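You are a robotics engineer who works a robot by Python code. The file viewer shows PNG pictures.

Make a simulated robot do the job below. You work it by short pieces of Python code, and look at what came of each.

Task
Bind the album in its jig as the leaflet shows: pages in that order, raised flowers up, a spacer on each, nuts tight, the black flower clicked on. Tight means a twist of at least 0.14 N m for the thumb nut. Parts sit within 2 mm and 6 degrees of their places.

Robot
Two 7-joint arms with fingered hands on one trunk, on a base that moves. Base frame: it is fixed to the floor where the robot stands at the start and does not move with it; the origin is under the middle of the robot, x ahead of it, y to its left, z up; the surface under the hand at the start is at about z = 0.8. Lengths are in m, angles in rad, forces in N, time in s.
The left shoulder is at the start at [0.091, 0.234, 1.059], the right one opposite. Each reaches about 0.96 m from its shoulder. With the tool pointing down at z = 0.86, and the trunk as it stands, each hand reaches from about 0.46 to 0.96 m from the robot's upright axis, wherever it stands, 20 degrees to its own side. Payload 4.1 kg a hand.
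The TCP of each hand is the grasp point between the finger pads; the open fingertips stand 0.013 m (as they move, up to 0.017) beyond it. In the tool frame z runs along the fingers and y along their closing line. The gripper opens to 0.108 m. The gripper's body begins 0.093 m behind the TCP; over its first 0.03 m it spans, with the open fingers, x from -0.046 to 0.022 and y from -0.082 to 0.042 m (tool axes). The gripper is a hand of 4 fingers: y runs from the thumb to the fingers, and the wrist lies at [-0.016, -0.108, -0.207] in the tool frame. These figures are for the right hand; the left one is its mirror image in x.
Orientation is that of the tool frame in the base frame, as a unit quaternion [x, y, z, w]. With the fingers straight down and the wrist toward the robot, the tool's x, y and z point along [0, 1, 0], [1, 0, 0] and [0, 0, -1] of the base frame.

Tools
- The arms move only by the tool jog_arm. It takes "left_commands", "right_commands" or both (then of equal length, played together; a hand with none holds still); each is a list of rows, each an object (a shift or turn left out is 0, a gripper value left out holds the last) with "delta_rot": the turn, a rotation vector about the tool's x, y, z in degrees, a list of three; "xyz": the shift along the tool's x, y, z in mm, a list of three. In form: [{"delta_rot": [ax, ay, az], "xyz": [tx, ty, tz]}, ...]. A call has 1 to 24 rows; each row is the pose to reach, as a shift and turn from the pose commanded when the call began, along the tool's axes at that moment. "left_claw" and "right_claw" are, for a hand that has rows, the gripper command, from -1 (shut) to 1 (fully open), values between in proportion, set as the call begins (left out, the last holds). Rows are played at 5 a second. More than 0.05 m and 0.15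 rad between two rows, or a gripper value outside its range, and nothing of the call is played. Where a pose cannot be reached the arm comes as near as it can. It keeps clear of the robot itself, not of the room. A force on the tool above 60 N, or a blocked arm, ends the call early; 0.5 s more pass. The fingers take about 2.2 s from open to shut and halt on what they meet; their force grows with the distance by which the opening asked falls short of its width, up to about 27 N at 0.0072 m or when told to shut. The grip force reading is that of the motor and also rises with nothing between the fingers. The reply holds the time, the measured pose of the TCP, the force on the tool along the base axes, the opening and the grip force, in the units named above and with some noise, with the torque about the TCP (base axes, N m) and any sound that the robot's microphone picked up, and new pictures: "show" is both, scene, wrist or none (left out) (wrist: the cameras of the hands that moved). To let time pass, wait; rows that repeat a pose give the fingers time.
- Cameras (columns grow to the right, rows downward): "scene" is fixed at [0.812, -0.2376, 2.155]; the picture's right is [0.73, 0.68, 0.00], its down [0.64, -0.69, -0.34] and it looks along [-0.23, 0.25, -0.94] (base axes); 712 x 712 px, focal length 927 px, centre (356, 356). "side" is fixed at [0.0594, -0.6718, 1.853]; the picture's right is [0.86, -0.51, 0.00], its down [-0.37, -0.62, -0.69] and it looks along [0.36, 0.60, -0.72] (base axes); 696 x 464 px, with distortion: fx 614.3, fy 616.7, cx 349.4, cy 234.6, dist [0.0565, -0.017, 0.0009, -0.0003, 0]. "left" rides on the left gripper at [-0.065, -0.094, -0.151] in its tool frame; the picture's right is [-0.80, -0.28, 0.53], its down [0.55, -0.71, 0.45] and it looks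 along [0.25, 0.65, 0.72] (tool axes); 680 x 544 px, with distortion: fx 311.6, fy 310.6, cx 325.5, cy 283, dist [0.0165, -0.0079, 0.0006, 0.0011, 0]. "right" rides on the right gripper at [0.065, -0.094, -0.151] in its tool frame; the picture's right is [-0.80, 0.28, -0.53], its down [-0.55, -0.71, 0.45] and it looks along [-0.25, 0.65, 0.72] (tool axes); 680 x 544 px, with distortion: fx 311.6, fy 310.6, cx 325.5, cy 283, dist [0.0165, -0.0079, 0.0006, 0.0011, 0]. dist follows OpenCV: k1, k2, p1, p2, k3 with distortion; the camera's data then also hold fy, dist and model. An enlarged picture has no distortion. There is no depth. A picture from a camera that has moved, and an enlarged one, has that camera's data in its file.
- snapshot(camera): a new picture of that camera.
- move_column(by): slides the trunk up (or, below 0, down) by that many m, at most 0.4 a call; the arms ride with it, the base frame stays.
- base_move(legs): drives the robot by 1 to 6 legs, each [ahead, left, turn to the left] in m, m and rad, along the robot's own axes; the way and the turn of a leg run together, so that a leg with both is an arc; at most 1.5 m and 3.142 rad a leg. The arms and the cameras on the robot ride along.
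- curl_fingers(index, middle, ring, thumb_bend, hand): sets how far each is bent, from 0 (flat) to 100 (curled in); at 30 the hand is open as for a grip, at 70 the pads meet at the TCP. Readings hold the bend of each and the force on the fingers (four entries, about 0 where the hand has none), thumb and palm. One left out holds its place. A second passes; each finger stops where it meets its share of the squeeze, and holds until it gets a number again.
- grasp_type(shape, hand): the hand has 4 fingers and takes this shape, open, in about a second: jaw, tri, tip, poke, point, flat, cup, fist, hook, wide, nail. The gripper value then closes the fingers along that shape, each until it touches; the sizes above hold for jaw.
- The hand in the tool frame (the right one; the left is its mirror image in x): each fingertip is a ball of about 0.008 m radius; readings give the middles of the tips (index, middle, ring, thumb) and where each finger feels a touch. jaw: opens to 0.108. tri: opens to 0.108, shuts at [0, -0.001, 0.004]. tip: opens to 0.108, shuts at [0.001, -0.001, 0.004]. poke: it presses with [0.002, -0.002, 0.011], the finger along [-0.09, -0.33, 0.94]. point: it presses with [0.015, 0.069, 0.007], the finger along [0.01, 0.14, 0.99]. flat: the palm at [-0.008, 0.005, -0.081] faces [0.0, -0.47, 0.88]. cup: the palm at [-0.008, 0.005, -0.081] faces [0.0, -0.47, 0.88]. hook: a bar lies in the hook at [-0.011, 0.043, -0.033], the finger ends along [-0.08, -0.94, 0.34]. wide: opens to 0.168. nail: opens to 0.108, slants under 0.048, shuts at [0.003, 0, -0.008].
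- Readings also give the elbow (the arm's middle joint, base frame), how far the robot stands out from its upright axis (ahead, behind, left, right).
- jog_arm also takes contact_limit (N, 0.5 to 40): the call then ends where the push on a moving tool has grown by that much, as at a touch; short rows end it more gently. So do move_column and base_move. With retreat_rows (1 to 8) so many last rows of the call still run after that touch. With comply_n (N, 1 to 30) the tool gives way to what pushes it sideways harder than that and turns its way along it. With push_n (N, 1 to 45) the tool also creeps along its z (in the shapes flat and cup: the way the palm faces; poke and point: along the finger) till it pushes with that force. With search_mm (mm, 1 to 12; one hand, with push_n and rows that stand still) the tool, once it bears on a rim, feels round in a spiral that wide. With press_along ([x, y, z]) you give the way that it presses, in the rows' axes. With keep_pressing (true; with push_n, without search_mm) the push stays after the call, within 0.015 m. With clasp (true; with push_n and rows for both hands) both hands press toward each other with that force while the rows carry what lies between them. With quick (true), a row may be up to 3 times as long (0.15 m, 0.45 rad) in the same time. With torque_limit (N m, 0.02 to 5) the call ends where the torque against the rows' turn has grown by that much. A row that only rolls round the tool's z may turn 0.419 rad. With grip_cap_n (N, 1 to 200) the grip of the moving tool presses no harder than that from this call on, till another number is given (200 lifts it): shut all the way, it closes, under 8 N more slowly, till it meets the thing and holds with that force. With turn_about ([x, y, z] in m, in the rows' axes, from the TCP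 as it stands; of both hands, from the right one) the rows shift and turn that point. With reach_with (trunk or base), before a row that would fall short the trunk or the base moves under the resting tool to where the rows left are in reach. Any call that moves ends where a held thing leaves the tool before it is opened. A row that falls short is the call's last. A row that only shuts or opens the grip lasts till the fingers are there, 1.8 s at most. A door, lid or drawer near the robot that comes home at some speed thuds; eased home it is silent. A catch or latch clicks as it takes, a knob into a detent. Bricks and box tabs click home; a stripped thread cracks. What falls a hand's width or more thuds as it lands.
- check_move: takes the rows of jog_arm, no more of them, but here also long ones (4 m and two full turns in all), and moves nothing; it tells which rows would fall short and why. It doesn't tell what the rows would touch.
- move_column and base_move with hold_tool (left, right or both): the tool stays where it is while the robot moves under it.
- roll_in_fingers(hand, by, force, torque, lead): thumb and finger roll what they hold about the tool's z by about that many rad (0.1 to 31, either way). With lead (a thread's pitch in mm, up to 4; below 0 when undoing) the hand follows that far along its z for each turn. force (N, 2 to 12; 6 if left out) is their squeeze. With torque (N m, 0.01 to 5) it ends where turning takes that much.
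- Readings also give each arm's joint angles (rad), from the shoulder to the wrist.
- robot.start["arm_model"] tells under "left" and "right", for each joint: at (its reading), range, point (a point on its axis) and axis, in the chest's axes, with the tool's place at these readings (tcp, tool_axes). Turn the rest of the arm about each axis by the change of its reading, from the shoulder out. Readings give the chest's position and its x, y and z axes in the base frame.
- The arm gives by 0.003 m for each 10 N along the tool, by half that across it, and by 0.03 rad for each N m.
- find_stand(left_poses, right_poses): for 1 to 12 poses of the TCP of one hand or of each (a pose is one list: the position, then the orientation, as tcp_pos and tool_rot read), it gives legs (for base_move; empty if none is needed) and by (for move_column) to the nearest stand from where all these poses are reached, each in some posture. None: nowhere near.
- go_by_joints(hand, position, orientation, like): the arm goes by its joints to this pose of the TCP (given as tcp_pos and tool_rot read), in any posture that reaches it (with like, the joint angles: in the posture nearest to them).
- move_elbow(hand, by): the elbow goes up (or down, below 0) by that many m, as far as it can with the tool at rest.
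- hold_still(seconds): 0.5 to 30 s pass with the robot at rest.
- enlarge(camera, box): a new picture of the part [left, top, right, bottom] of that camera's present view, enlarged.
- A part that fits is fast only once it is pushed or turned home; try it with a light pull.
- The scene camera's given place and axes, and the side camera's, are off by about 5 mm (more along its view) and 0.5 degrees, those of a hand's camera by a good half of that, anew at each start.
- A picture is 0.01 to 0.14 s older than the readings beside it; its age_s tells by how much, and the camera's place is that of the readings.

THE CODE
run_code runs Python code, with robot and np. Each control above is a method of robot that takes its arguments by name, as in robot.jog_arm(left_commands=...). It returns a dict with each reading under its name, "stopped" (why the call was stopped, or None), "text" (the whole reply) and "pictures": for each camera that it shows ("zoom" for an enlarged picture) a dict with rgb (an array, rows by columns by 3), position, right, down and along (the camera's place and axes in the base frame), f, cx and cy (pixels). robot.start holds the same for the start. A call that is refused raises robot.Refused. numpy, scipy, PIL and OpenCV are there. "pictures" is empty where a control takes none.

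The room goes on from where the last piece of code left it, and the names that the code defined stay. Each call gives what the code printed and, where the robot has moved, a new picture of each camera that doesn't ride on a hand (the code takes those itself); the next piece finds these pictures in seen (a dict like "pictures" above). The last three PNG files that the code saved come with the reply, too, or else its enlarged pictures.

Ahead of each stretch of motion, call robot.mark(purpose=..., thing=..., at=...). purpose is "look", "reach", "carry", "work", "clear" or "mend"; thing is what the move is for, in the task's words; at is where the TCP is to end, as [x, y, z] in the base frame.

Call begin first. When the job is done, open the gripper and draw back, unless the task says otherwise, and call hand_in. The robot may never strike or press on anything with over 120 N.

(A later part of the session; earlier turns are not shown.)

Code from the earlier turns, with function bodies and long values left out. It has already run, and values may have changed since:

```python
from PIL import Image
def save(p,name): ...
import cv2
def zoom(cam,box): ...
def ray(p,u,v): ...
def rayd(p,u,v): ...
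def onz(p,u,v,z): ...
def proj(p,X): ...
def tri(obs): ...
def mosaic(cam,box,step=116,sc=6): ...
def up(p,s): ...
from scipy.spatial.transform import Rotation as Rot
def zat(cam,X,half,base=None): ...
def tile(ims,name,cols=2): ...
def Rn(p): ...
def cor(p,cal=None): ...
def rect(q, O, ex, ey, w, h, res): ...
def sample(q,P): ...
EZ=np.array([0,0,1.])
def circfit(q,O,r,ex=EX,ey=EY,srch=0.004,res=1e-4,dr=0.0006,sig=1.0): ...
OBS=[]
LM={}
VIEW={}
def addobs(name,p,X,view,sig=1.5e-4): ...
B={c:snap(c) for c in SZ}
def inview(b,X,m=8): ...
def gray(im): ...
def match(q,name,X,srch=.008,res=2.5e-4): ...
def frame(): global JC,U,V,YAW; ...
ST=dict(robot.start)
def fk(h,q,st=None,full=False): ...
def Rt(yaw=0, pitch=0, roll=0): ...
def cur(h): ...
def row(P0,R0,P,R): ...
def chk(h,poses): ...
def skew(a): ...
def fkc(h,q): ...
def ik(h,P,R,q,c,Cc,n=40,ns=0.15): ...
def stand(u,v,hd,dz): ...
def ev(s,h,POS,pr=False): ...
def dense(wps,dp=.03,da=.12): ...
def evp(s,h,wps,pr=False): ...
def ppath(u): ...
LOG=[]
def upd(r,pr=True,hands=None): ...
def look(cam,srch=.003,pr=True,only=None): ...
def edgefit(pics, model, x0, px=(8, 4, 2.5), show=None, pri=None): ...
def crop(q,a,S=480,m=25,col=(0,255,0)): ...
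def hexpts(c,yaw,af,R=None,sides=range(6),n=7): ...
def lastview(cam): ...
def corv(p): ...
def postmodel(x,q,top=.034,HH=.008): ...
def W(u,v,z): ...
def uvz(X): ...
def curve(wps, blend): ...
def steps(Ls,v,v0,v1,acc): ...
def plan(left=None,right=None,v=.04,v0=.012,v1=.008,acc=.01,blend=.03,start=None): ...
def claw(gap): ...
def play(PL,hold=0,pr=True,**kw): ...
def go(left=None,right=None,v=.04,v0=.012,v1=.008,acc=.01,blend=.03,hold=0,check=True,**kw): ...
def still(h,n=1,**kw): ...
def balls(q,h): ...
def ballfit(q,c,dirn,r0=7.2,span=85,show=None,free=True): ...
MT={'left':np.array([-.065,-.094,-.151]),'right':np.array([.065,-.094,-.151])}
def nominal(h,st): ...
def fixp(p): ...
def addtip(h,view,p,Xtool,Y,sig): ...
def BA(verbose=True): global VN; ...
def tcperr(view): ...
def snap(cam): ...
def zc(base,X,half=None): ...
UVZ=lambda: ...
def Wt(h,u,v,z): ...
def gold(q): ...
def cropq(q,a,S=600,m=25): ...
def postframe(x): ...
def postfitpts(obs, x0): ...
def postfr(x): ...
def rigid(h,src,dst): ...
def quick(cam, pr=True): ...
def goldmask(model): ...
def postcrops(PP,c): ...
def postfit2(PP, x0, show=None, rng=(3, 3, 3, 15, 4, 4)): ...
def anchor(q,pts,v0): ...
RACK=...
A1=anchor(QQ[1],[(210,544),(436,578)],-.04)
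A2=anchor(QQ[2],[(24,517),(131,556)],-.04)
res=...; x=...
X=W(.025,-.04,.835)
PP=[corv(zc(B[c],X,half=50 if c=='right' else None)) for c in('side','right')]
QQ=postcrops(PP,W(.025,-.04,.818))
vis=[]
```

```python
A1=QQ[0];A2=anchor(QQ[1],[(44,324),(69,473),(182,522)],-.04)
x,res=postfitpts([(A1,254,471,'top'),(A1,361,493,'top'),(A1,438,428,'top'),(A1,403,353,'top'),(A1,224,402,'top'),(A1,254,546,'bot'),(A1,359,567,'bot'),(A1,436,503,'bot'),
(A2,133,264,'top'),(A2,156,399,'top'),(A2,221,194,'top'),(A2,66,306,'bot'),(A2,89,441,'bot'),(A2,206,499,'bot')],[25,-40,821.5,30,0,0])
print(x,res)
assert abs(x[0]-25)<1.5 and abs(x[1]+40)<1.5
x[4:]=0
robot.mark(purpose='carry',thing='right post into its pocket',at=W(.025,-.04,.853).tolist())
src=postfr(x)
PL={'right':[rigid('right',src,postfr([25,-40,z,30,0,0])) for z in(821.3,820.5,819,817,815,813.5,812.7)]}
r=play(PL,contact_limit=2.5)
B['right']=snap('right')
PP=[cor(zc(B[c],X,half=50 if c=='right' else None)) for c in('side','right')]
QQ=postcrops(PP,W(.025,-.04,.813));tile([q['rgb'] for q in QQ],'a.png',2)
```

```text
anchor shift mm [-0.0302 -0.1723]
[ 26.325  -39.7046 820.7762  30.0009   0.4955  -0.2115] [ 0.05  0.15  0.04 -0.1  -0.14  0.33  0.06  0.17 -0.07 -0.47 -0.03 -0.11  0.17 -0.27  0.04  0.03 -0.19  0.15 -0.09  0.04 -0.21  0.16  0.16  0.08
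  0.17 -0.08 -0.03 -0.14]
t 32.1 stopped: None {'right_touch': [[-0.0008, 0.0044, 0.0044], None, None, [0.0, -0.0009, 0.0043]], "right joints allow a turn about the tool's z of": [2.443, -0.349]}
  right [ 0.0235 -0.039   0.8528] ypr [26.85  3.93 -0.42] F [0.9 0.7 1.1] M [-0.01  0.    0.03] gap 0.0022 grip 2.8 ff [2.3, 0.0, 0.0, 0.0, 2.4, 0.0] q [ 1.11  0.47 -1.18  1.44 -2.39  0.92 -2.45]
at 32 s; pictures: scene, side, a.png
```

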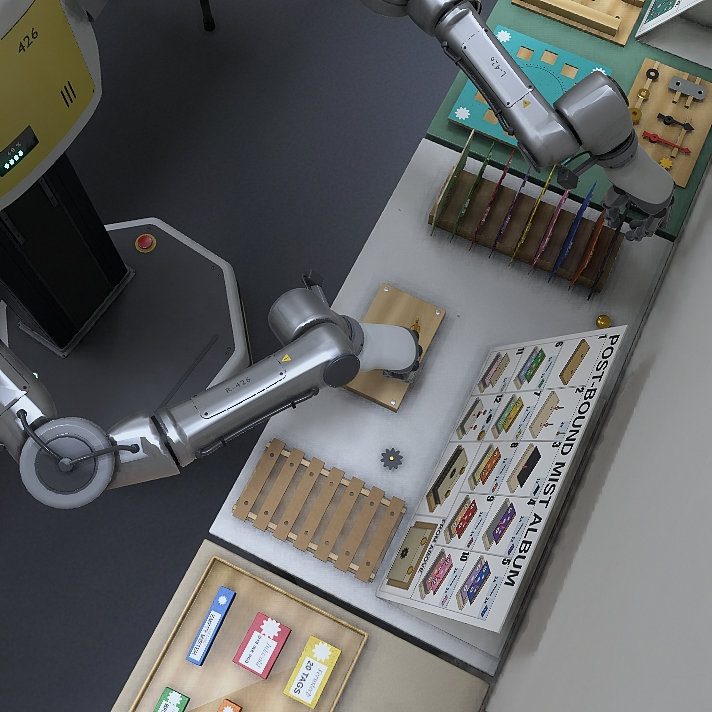

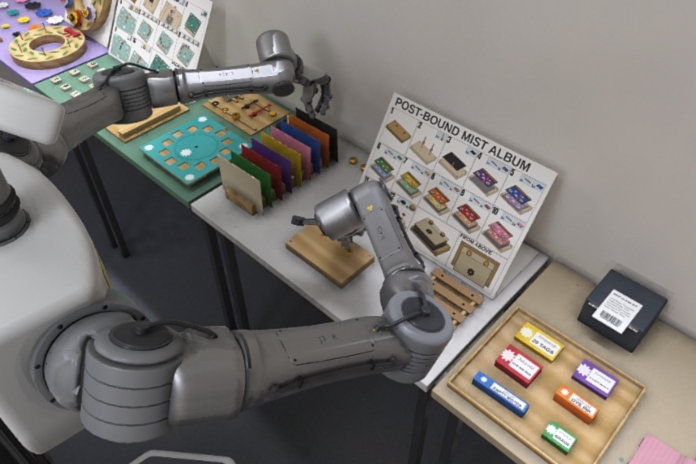

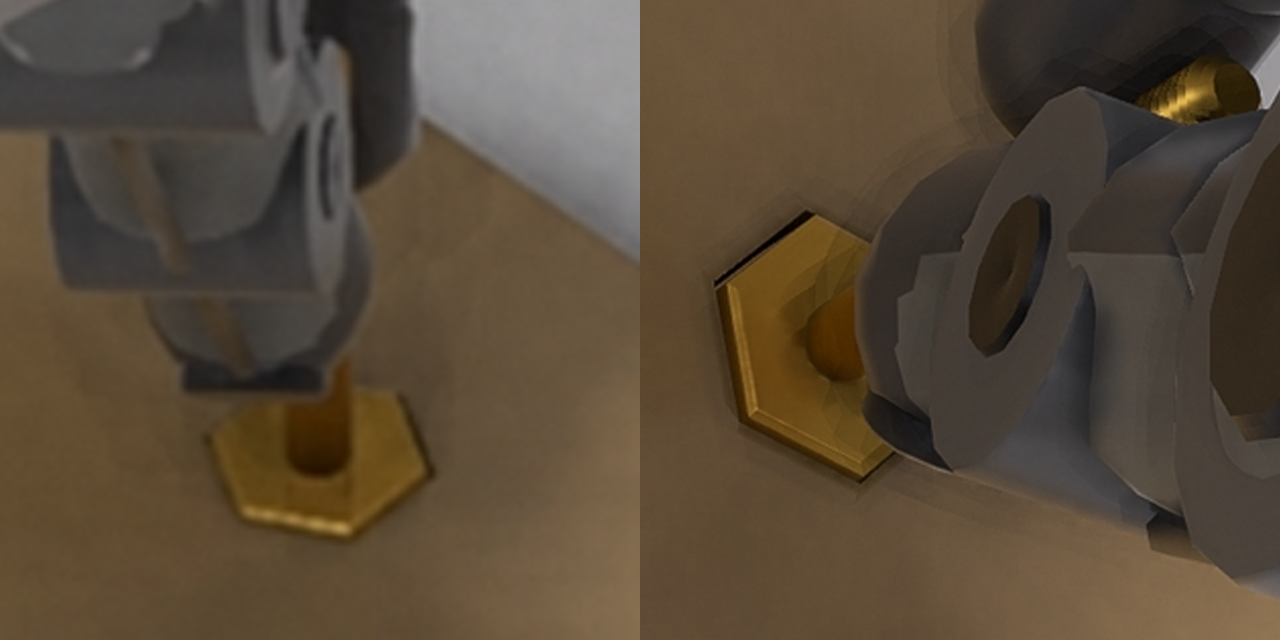

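```python
def rd(h):return np.array(ST[h+'_tcp_pos']),Rot.from_quat(ST[h+'_tool_rot']).as_matrix()
EST={h:rd(h) for h in MT}
def cur(h):return EST[h][0].copy(),EST[h][1].copy()
def blendp(a,b,k):return a[0]+k*(b[0]-a[0]),a[1]@Rot.from_rotvec(k*Rot.from_matrix(a[1].T@b[1]).as_rotvec()).as_matrix()
def play(PL,hold=0,pr=True,**kw):
    n=len(next(iter(PL.values())));PL={h:p+[p[-1]]*hold for h,p in PL.items()};n+=hold
    nch=(n+23)//24;per=(n+nch-1)//nch;far={h:np.linalg.norm(PL[h][-1][0]-EST[h][0]) for h in PL}
    for i in range(0,n,per):
        a={h+'_commands':[row(*EST[h],*x) for x in PL[h][i:i+per]] for h in PL}
        r=robot.jog_arm(**a,**kw);upd(r,pr and (i+per>=n or r['stopped']),list(PL))
        if r['stopped']:
            for h in PL:EST[h]=rd(h)
            return r
        for h in PL:EST[h]=PL[h][min(i+per,n)-1]
    for h in PL:
        d=np.linalg.norm(rd(h)[0]-EST[h][0]);EST[h]=blendp(EST[h],rd(h),1 if d>.004 else .4 if far[h]>.1 else .1)
    return r
def upd(r,pr=True,hands=None):
    for k in list(ST):
        if k.endswith('_touch'):del ST[k]
    for k,v in r.items():
        if k not in('pictures','text'):ST[k]=v
    LOG.append({k:v for k,v in r.items() if k!='pictures'})
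    known=set(robot.start.keys())
    if pr:
        hs=hands or('left','right')
        print('t',r.get('t'),'stopped:',r.get('stopped'),{k:v for k,v in r.items() if k not in known and 'joints allow' not in k and not(k.split('_')[0] in MT and k.split('_')[0] not in hs)})
        for h in hs:
            P,R=rd(h);e=Rot.from_matrix(Rt().T@R).as_euler('ZXY',degrees=True)
            print(' ',h,np.round(uvz(P)*1e3,1),'ypr',np.round([-e[0],-e[1],e[2]],1),'F',np.round(UVZ()@r[h+'_contact_force'],1),'gap',r[h+'_finger_gap'],'grip',r[h+'_finger_force'],r[h+'_finger forces'][:5],'q',np.round(r[h+'_joint angles'],2))
    return r
_quick=quick
def truepose(v):
    h=VIEW[v][0];P,R=rd(h);return P+UVZ().T@tcperr(v),Rot.from_rotvec(VIEW[v][2]@VN[v][3:]).as_matrix()@R
def quick(h,pr=True):
    v=_quick(h,pr);n=sum(o[1]==v for o in OBS)
    if pr:print('  true-est',np.round(UVZ()@(truepose(v)[0]-EST[h][0])*1e3,2))
    if n>=2:EST[h]=blendp(EST[h],truepose(v),.9 if n>2 else .6)
    return v
SP=[uvz((LM[f'sp{i}a']+LM[f'sp{i}b'])/2) for i in range(7)];print(np.array(SP))
robot.mark(purpose='clear',thing='right post',at=W(.0,-.10,.90).tolist())
still('right',1,right_claw=claw(.022))
P,R=cur('right')
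go(right=[(P+[0,0,.027],R),(W(-.03,-.15,.905),Rt(10))],blend=.015,v0=.008,v1=.015)
upd(robot.grasp_type(shape='tri',hand='right'),False)
robot.mark(purpose='reach',thing='first spacer',at=W(SP[0][0]-.002,SP[0][1],.85).tolist())
go(right=[(W(SP[0][0]-.002,SP[0][1]+.02,.885),Rt(0)),(W(SP[0][0]-.002,SP[0][1],.85),Rt(0))],right_claw=claw(.023))
print(ST['right_fingertips'])
quick('right')
vis=[zc(B['right'],W(-.065,-.222,.812),70)['rgb'],zc(B['side'],W(.06,-.33,.812),20)['rgb'],zc(B['scene'],W(.025,0,.84),45)['rgb'],zc(B['side'],W(.025,0,.84),25)['rgb']]
tile(vis,'a.png')
```

```text
[[-0.0819 -0.2751  0.815 ]
 [-0.0489 -0.2751  0.815 ]
 [-0.0159 -0.275   0.815 ]
 [ 0.0171 -0.275   0.815 ]
 [ 0.0501 -0.275   0.815 ]
 [ 0.0831 -0.275   0.815 ]
 [ 0.1161 -0.275   0.815 ]]
t 33.7 stopped: None {'right_mean force': [-0.08, -0.1, -0.24]}
  right [ 23.5 -39.1 853. ] ypr [26.7  4.  -0.5] F [ 0.5  0.4 -1.1] gap 0.0215 grip 0.1 [0.1, 0.1, 0.1, 0.0, 0.0] q [ 1.11  0.47 -1.18  1.44 -2.39  0.92 -2.45]
t 35.6 stopped: None {}
  right [ -30.7 -150.2  904.4] ypr [10.1  0.4  0.1] F [-0.1 -0.6  0.4] gap 0.0218 grip 0.1 [0.0, 0.1, 0.0, 0.1, 0.1] q [ 1.07  0.73 -1.09  1.8  -2.4   1.22 -2.16]
t 38.6 stopped: None {}
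  right [ -84.9 -277.2  850.5] ypr [ 0.  -0.2 -0.1] F [1.2 0.5 0.4] gap 0.0244 grip 0.8 [0.0, 0.0, 0.0, 0.0, 0.0] q [ 0.87  0.99 -1.08  1.95 -2.5   1.15 -2.04]
[[0.0092, 0.0184, 0.0043], [-0.0093, 0.018, 0.0035], [-0.0266, -0.0086, -0.06], [-0.0018, -0.0202, 0.0039]]
right10 ['s3', 's4', 'sp0a', 'sp1a', 'sp2a', 'sp3a', 'sp4a', 'sp5a', 'sp6a', 'sp6b']
  true-read [-0.53 -0.49  0.67]
  true-est [-1.11 -1.74  0.95]
at 39 s; pictures: scene, side, a.png
```

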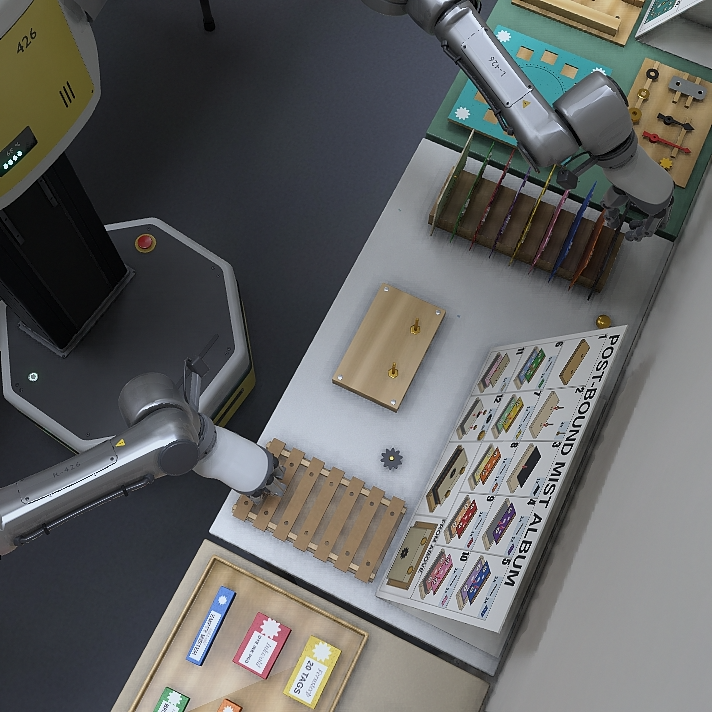

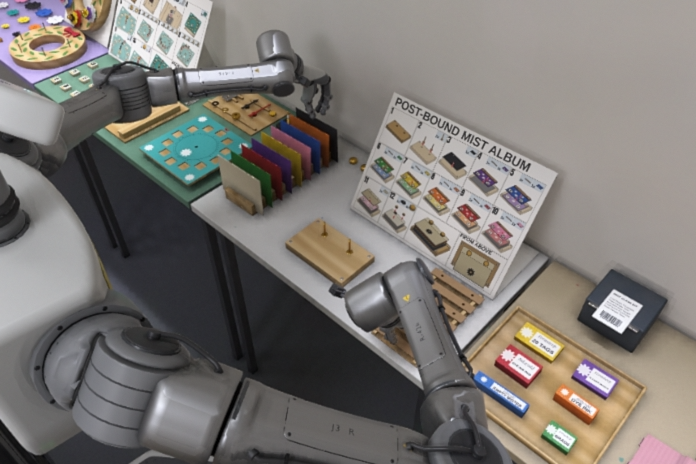

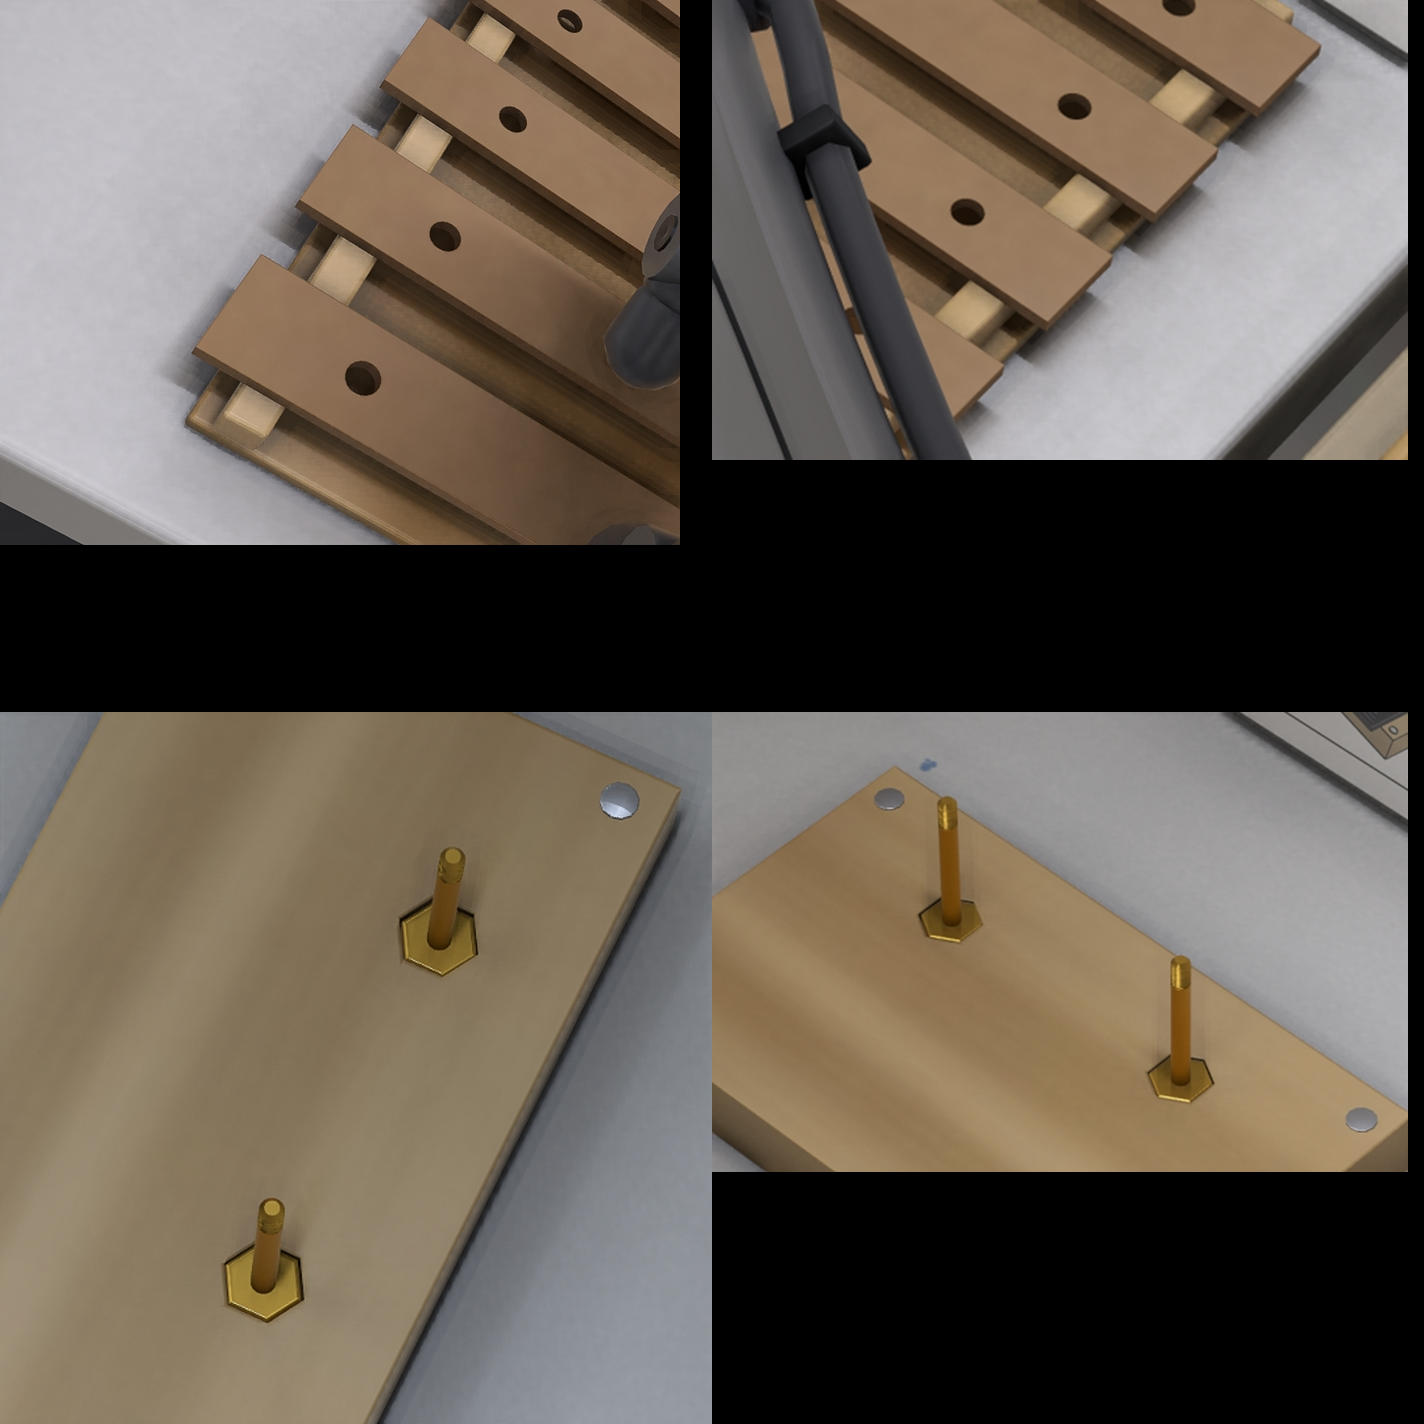

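```python
PT={}
def posttips(show=None,cams=('scene','side'),zt=.8615):
    out={}
    for nm,v0 in(('L',.04),('R',-.04)):
        x0=PT.get(nm,np.array([.025,v0,zt]))*1e3;pics=[corv(zc(B[c],W(*x0*1e-3))) for c in cams]
        def m(x,q):
            c=W(*(x[:3]*1e-3));d=q['position']-c;d[2]=0;d/=np.linalg.norm(d);s=np.cross(EZ,d);P=[];Tn=[]
            for z in np.linspace(-.009,-.003,6):
                for sg in(-1,1):P.append(c+z*EZ+sg*s*.0025);Tn.append(EZ)
            if q['cam']=='scene':
                for t in np.linspace(0,6.283,16,endpoint=False):P.append(c+.0015*(np.cos(t)*d+np.sin(t)*s));Tn.append(-np.sin(t)*d+np.cos(t)*s)
            return np.array(P),np.array(Tn)
        x,e=edgefit(pics,m,x0,px=(3,2,1.5),show=show,pri=[2,2,1]);out[nm]=x*1e-3
    return out
vis=[];PT=posttips(vis);print(PT)
B['left']=snap('left');P,R=rd('left')
q=cor(zc(B['left'],P-[0,0,.02],110));pts=[]
for k in('black','orange','blue'):
    u,v,z=RACK[k];hw=.073 if k=='black' else .07
    for s in np.linspace(-hw,hw,29):pts.append(W(u-s*np.sin(np.radians(1.6))-(.0012 if k=='black' else .0008),v+s,z))
im=q['rgb'].copy();im=(255*(im/255.)**.6).astype('uint8')
for p in proj(q,np.array(pts)):cv2.circle(im,(int(p[0]*16),int(p[1]*16)),18,(0,255,0),-1,cv2.LINE_AA,4)
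tile([cv2.resize(v,(300,300)) for v in vis],'a.png',4);Image.fromarray(im).resize((1020,816)).save('b.png')
def carrypath(u,v,zg,end):
    return [(W(u,v,zg+.045),Rt(1.6)),(W(u-.005 if u>.05 else u+.005,v-.13,1.0),Rt(1)),(W(.015,.05,.985),Rt(0,45)),(end[0]+[0,0,.03],end[1]),end]
wp=[(W(.247,.2843,.911),Rt(1.6))]+carrypath(.247,.2843,.911,(W(-.066,0,.885),Rt(0,84)))+[(W(-.066,0,.847),Rt(0,84)),(W(-.095,0,.847),Rt(0,84))]
PL=plan(left=wp,v=.05,v0=.05,v1=.05);n=len(PL['left']);print(n)
idx=np.unique(np.linspace(0,n-1,24).round().astype(int));print(chk('left',[PL['left'][i] for i in idx])['text'])
```

```text
{'L': array([0.0252, 0.0398, 0.8625]), 'R': array([ 0.0249, -0.04  ,  0.8621])}
15
every row is in reach
left fingertips at the last pose, as now bent (base frame): [[0.426, 0.143, 0.862], [0.421, 0.162, 0.862], [0.353, 0.16, 0.848], [0.42, 0.151, 0.833]]
at 39 s; pictures: scene, side, a.png, b.png
```

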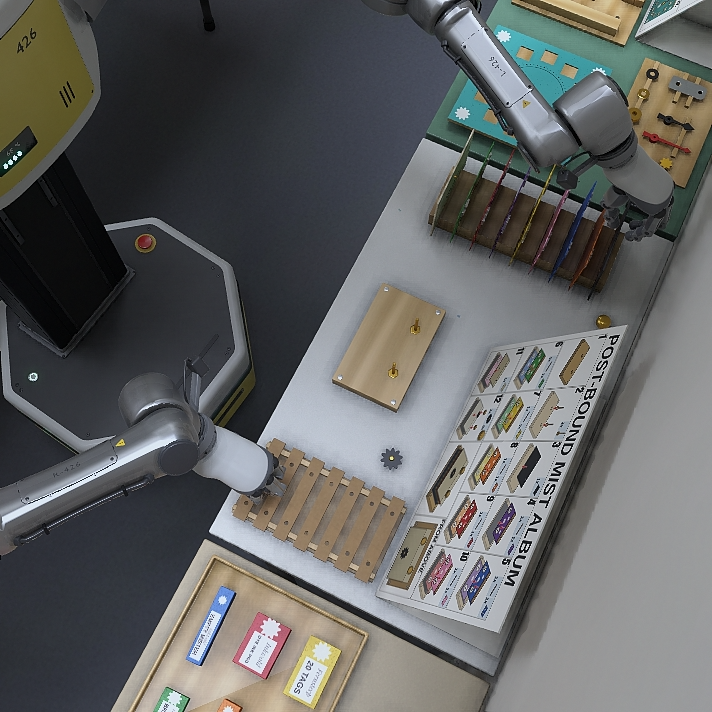

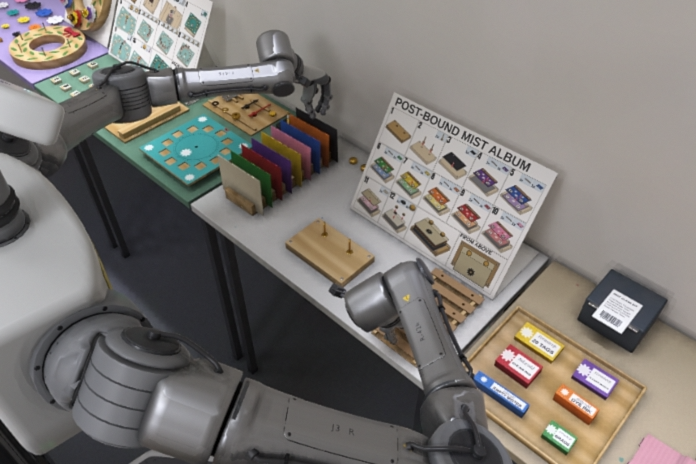

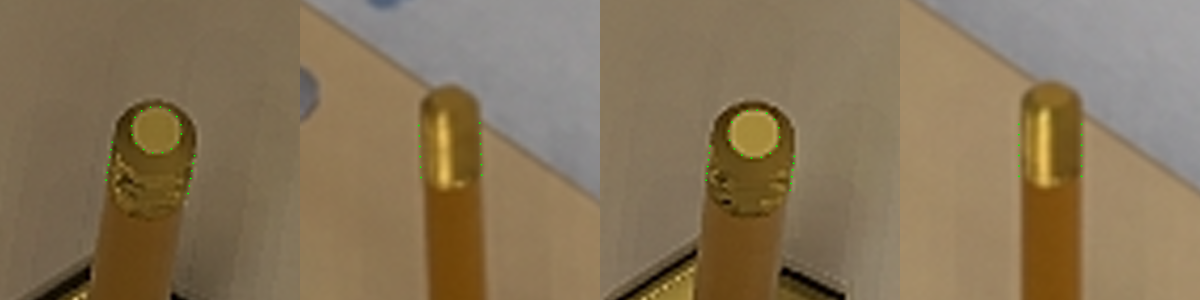

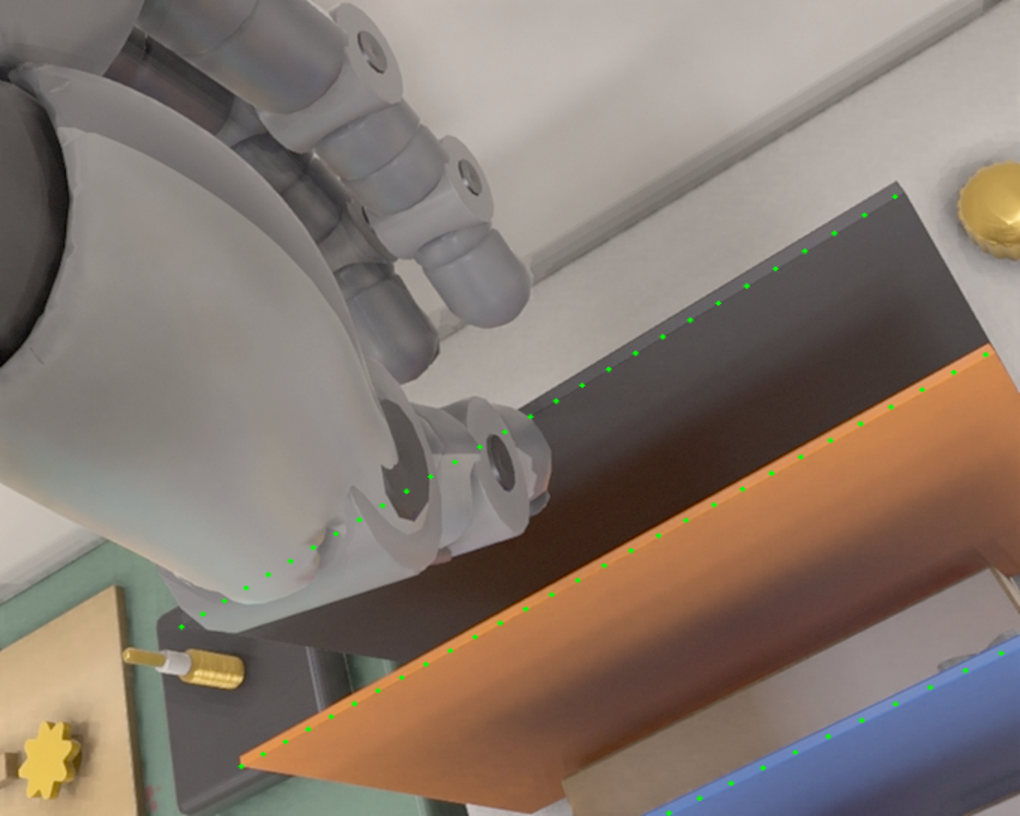

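```python
EST['left']=rd('left')
robot.mark(purpose='reach',thing='black back cover',at=W(.2465,.2843,.9103).tolist())
go(left=[(W(.2465,.2843,.925),Rt(1.6)),(W(.2465,.2843,.9103),Rt(1.6))],v=.012,v0=.008,v1=.004,contact_limit=4)
still('left',1,left_claw=-1,grip_cap_n=15);print(ST['left_fingertips'])
B['left']=snap('left');P,R=rd('left')
tile([zc(B['left'],P-[0,0,.02],110)['rgb'],zc(B['side'],P-[0,0,.02],35)['rgb']],'a.png')
```

```text
t 40.8 stopped: None {}
  left [246.8 286.9 910. ] ypr [ 1.6 -0.2  0. ] F [-0.3 -0.1  0. ] gap 0.0126 grip 0.1 [0.0, 0.0, 0.0, 0.0, 0.0] q [ 0.95  0.87 -0.91  1.15  0.87 -0.95  0.7 ]
t 41.9 stopped: None {'left_mean force': [-0.17, 0.24, 0.21], 'left_touch': [[-0.0092, 0.0006, 0.0036], [0.0094, -0.0001, 0.0034], None, [-0.0001, -0.0022, 0.0034]]}
  left [247.  287.1 910.8] ypr [ 1.6 -0.2  0. ] F [1.  0.5 0.7] gap 0.0001 grip 15.1 [5.5, 3.7, 0.0, 0.0, 9.0] q [ 0.95  0.87 -0.91  1.15  0.87 -0.95  0.7 ]
[[-0.01, 0.0056, 0.0039], [0.0089, 0.0057, 0.0037], [0.0269, -0.0066, -0.0616], [-0.0005, -0.0074, 0.003]]
at 42 s; pictures: scene, side, a.png
```

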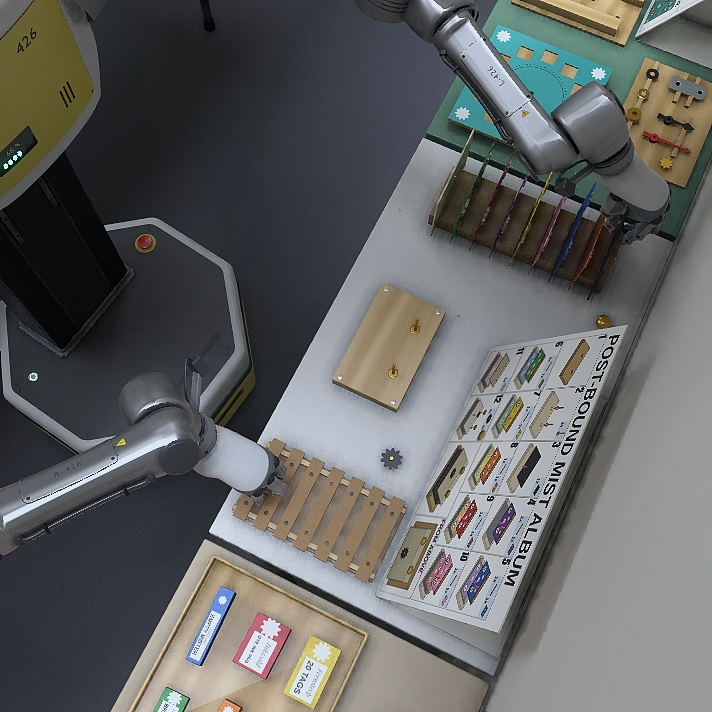

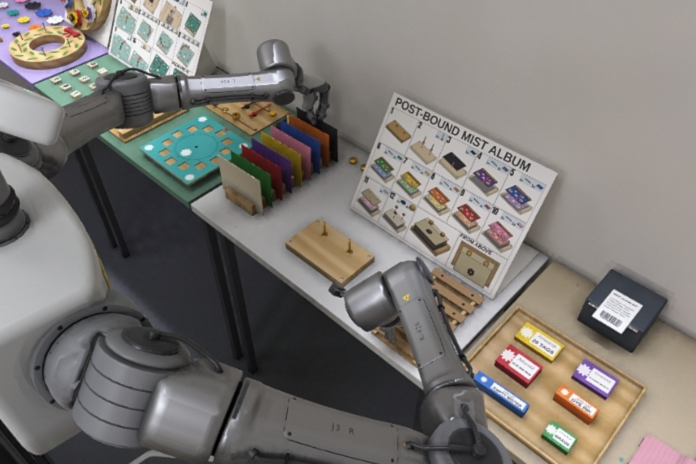

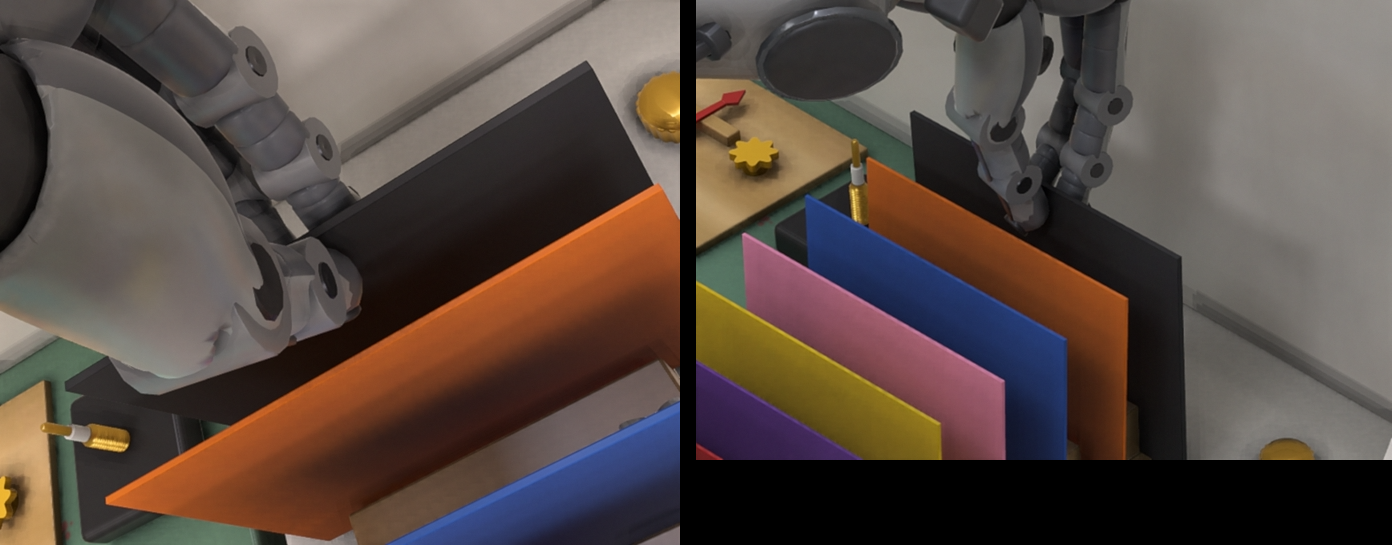

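```python
INRACK=set(RACK)
def boxd(p,lo,hi):return np.linalg.norm(np.maximum(np.maximum(np.array(lo)-p,p-np.array(hi)),0),axis=-1)
def clear(poses,held=None,h='left'):
    sx=1 if h=='left' else -1
    hand=[(0,0,.004,.016),(0,-.02,-.02,.012),(0,-.037,-.048,.014),(0,-.042,-.08,.018),(0,.03,-.045,.016),(.02*sx,.03,-.045,.016),(.02*sx,.02,-.1,.03),(0,-.04,-.12,.04),(0,-.085,-.165,.045),(.016*sx,-.118,-.205,.06),(-.065*sx,-.094,-.151,.025)]
    pts=[(*p,) for p in hand]
    if held:
        for a in np.linspace(-.073,.073,8):
            for b in(0,.05,.105):pts.append((a,-.06*b,b,.002))
    pts=np.array(pts);out={}
    for i,(P,R) in enumerate(poses):
        X=uvz(P+pts[:,:3]@R.T);r=pts[:,3];D={}
        for k in INRACK-{held}:
            u,v,z=RACK[k];D[k]=(boxd(X,[u-.004,v-.073,.8],[u+.005,v+.073,z])-r).min()
        D['table']=(boxd(X,[-.112,-.4,.76],[.34,.7,.8])-r).min()
        s=np.clip(((X[:,0]-.143)*.5+(X[:,2]-.803)*.866),0,.302);Q=np.stack([.143+.5*s,np.clip(X[:,1],-.35,.072),.803+.866*s],1);D['leaf']=(np.linalg.norm(X-Q,axis=1)-r).min()
        for k,d in D.items():
            if d<out.get(k,(9,))[0]:out[k]=(round(float(d),3),i)
    return {k:v for k,v in out.items() if v[0]<.03}
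def carrypath(u,v,zg,end):
    wp=[(W(u,v,zg+.05),Rt(1.6)),(W(u+.002,v-.10,zg+.13),Rt(1.6))]
    if u>.14:wp.append((W(.10,.14,1.03),Rt(0,15)))
    return wp+[(W(.015,.05,.985),Rt(0,45)),(end[0]+[0,0,.02],end[1]),end]
wp=carrypath(.2465,.2843,.9103,(W(-.066,0,.905),Rt(0,84)))
PL=plan(left=wp,v=.008,v0=.008);print(clear(PL['left'],'black'))
robot.mark(purpose='carry',thing='black back cover',at=W(-.066,0,.905).tolist())
go(left=wp,v=.036,v0=.008,v1=.008);INRACK.discard('black');print(ST['left_fingertips'],ST['left_elbow'],ST['chest position'])
B['left']=snap('left');B['right']=snap('right')
tile([zc(B['scene'],W(-.01,0,.88),75)['rgb'],zc(B['side'],W(-.02,0,.87),45)['rgb'],B['left']['rgb'],B['right']['rgb']],'a.png')
```

```text
{'orange': (0.008, 0), 'yellow': (0.012, 41), 'blue': (0.019, 30), 'pink': (0.017, 36), 'table': (0.011, 0), 'leaf': (0.025, 26)}
t 47.7 stopped: None {'left_touch': [[-0.0097, 0.0015, 0.0039], [0.01, 0.0014, 0.0034], None, [-0.0005, -0.0019, 0.0036]]}
  left [-64.3   3.5 905.3] ypr [-0.6 84.   0.3] F [-0.3 -1.2 -1.4] gap 0.0001 grip 15.2 [7.8, 5.0, 0.0, 0.0, 13.1] q [ 0.47  0.53 -1.4   1.52 -1.54 -1.66  2.05]
[[-0.0099, 0.005, 0.0038], [0.0094, 0.0061, 0.0039], [0.0265, -0.0057, -0.0704], [-0.002, -0.0072, 0.0031]] [0.1083, 0.4018, 0.939] [-0.081, -0.0252, 1.2424]
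at 48 s; pictures: scene, side, a.png
```

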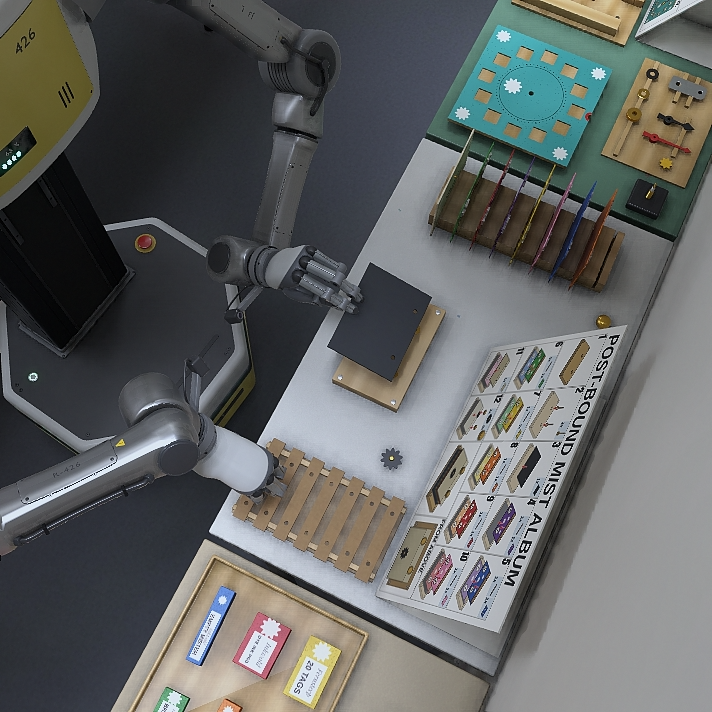

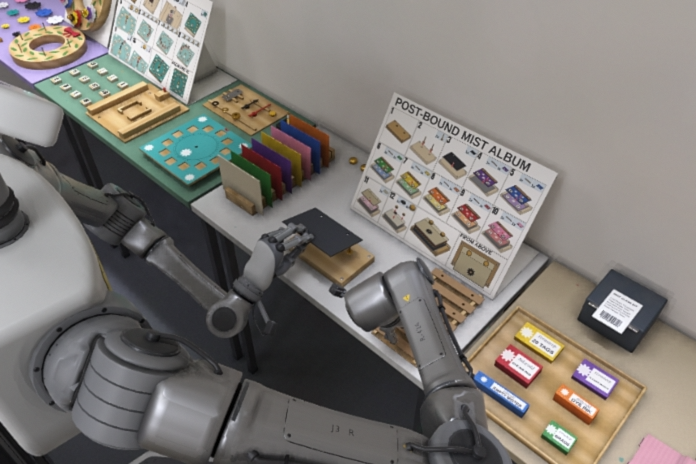

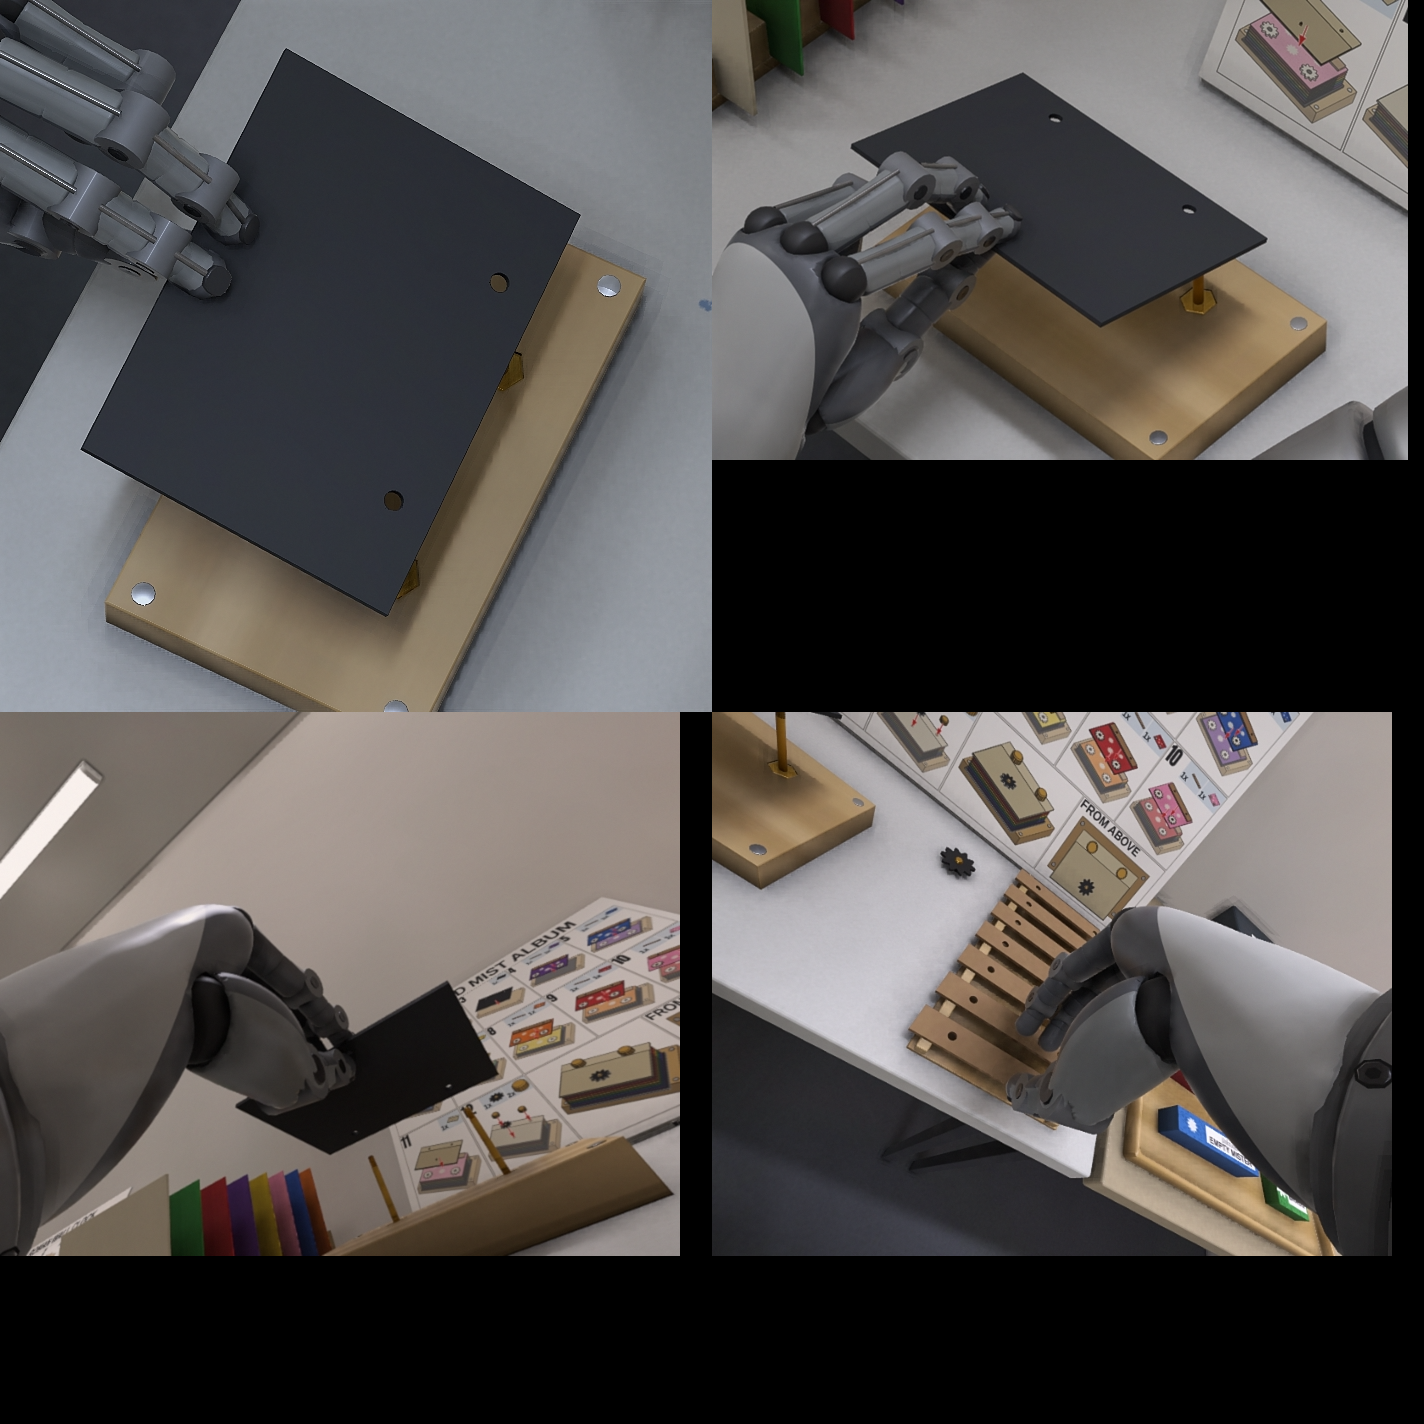

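```python
def pframe(x):return W(*(np.array(x[:3])*1e-3)),UVZ().T@Rot.from_euler('ZYX',x[3:6],degrees=True).as_matrix()
def pvec(c,R):return np.r_[uvz(c)*1e3,Rot.from_matrix(UVZ()@R).as_euler('ZYX',degrees=True)]
def holes(c,R,cams,show=None,srch=.006,which=(1,-1)):
    H=[]
    for sg in which:
        X=c+sg*.04*R[:,1];ob=[];info=[]
        for cam in cams:
            q=corv(zc(B[cam],X));Y,r,e,v=circfit(q,X,.0031,ex=R[:,0],ey=R[:,1],srch=srch);ob.append((q,*proj(q,Y)));info.append((round(r*2e3,2),round(e*1e3,2)))
            if show is not None:show.append(v)
        X,res=tri(ob);H.append(X);print('  hole',np.round(uvz(X)*1e3,2),'res',np.round(np.array(res)*1e3,2),np.array(info).tolist())
    return H
def pagemodel(x,q,dims,gap=.028):
    c,R=pframe(x);m,d,w,t=dims;P=[];Tn=[]
    for sg in(1,-1):
        for a in np.linspace(0,6.283,20,endpoint=False):P.append([.0031*np.cos(a),sg*.04+.0031*np.sin(a),0]);Tn.append([-np.sin(a),np.cos(a),0])
    e=R.T@(q['position']-c)
    # outline: where a side face is seen, its lower edge makes the outline
    for s in np.linspace(-w/2+.004,w/2-.004,26):
        P.append([m,s,-t*(e[0]>m)]);Tn.append([0,1,0])
        if abs(s)>gap:P.append([m-d,s,-t*(e[0]<m-d)]);Tn.append([0,1,0])
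    for s in np.linspace(m-d+.004,m-.004,16):
        for sg in(1,-1):P.append([s,sg*w/2,-t*(e[1]*sg>w/2)]);Tn.append([1,0,0])
    return c+np.array(P)@R.T,np.array(Tn)@R.T
P,R=rd('left');Rp=np.stack([R[:,2],R[:,0],R[:,1]],1);c=P+R@[0,.001,.094]
vis=[];H=holes(c,Rp,('scene','side'),vis,srch=.010)
c=(H[0]+H[1])/2;ey=(H[0]-H[1]);print('pitch',np.linalg.norm(ey));ey/=np.linalg.norm(ey);ex=c-(P+R@[0,.0005,.004]);ex-=ey*(ex@ey);ex/=np.linalg.norm(ex)
x0=pvec(c,np.stack([ex,ey,np.cross(ex,ey)],1));print(x0)
pics=[cor(zc(B['scene'],c-ex*.043,70)),cor(zc(B['side'],c-ex*.043,39))];v2=[]
x,e=edgefit(pics,lambda x,q:pagemodel(x[:6],q,x[6:]*1e-3),np.r_[x0,10,110,146,2.4],px=(10,6,3,2),show=v2,pri=[.3,.3,.3,.3,3,.5,5,5,5,1]);print(x,e)
tile([cv2.resize(v,(240,240)) for v in vis],'a.png',4);tile(v2,'b.png')
```

```text
hole [ 20.23  38.64 900.68] res [4.3 4.3] [[5.99, 0.05], [6.3, 0.21]]
  hole [ 21.96 -41.68 897.59] res [2.62 2.62] [[6.38, 0.06], [6.12, 0.16]]
pitch 0.08040440172197065
[ 21.0908  -1.5217 899.135    1.3949   4.1779   2.2147]
[ 20.6931  -0.9617 892.1933  -1.1368  11.1204  -1.1081   3.2792  97.5531 145.6328  11.1861] 0.1494958367636442
at 48 s; pictures: a.png, b.png
```

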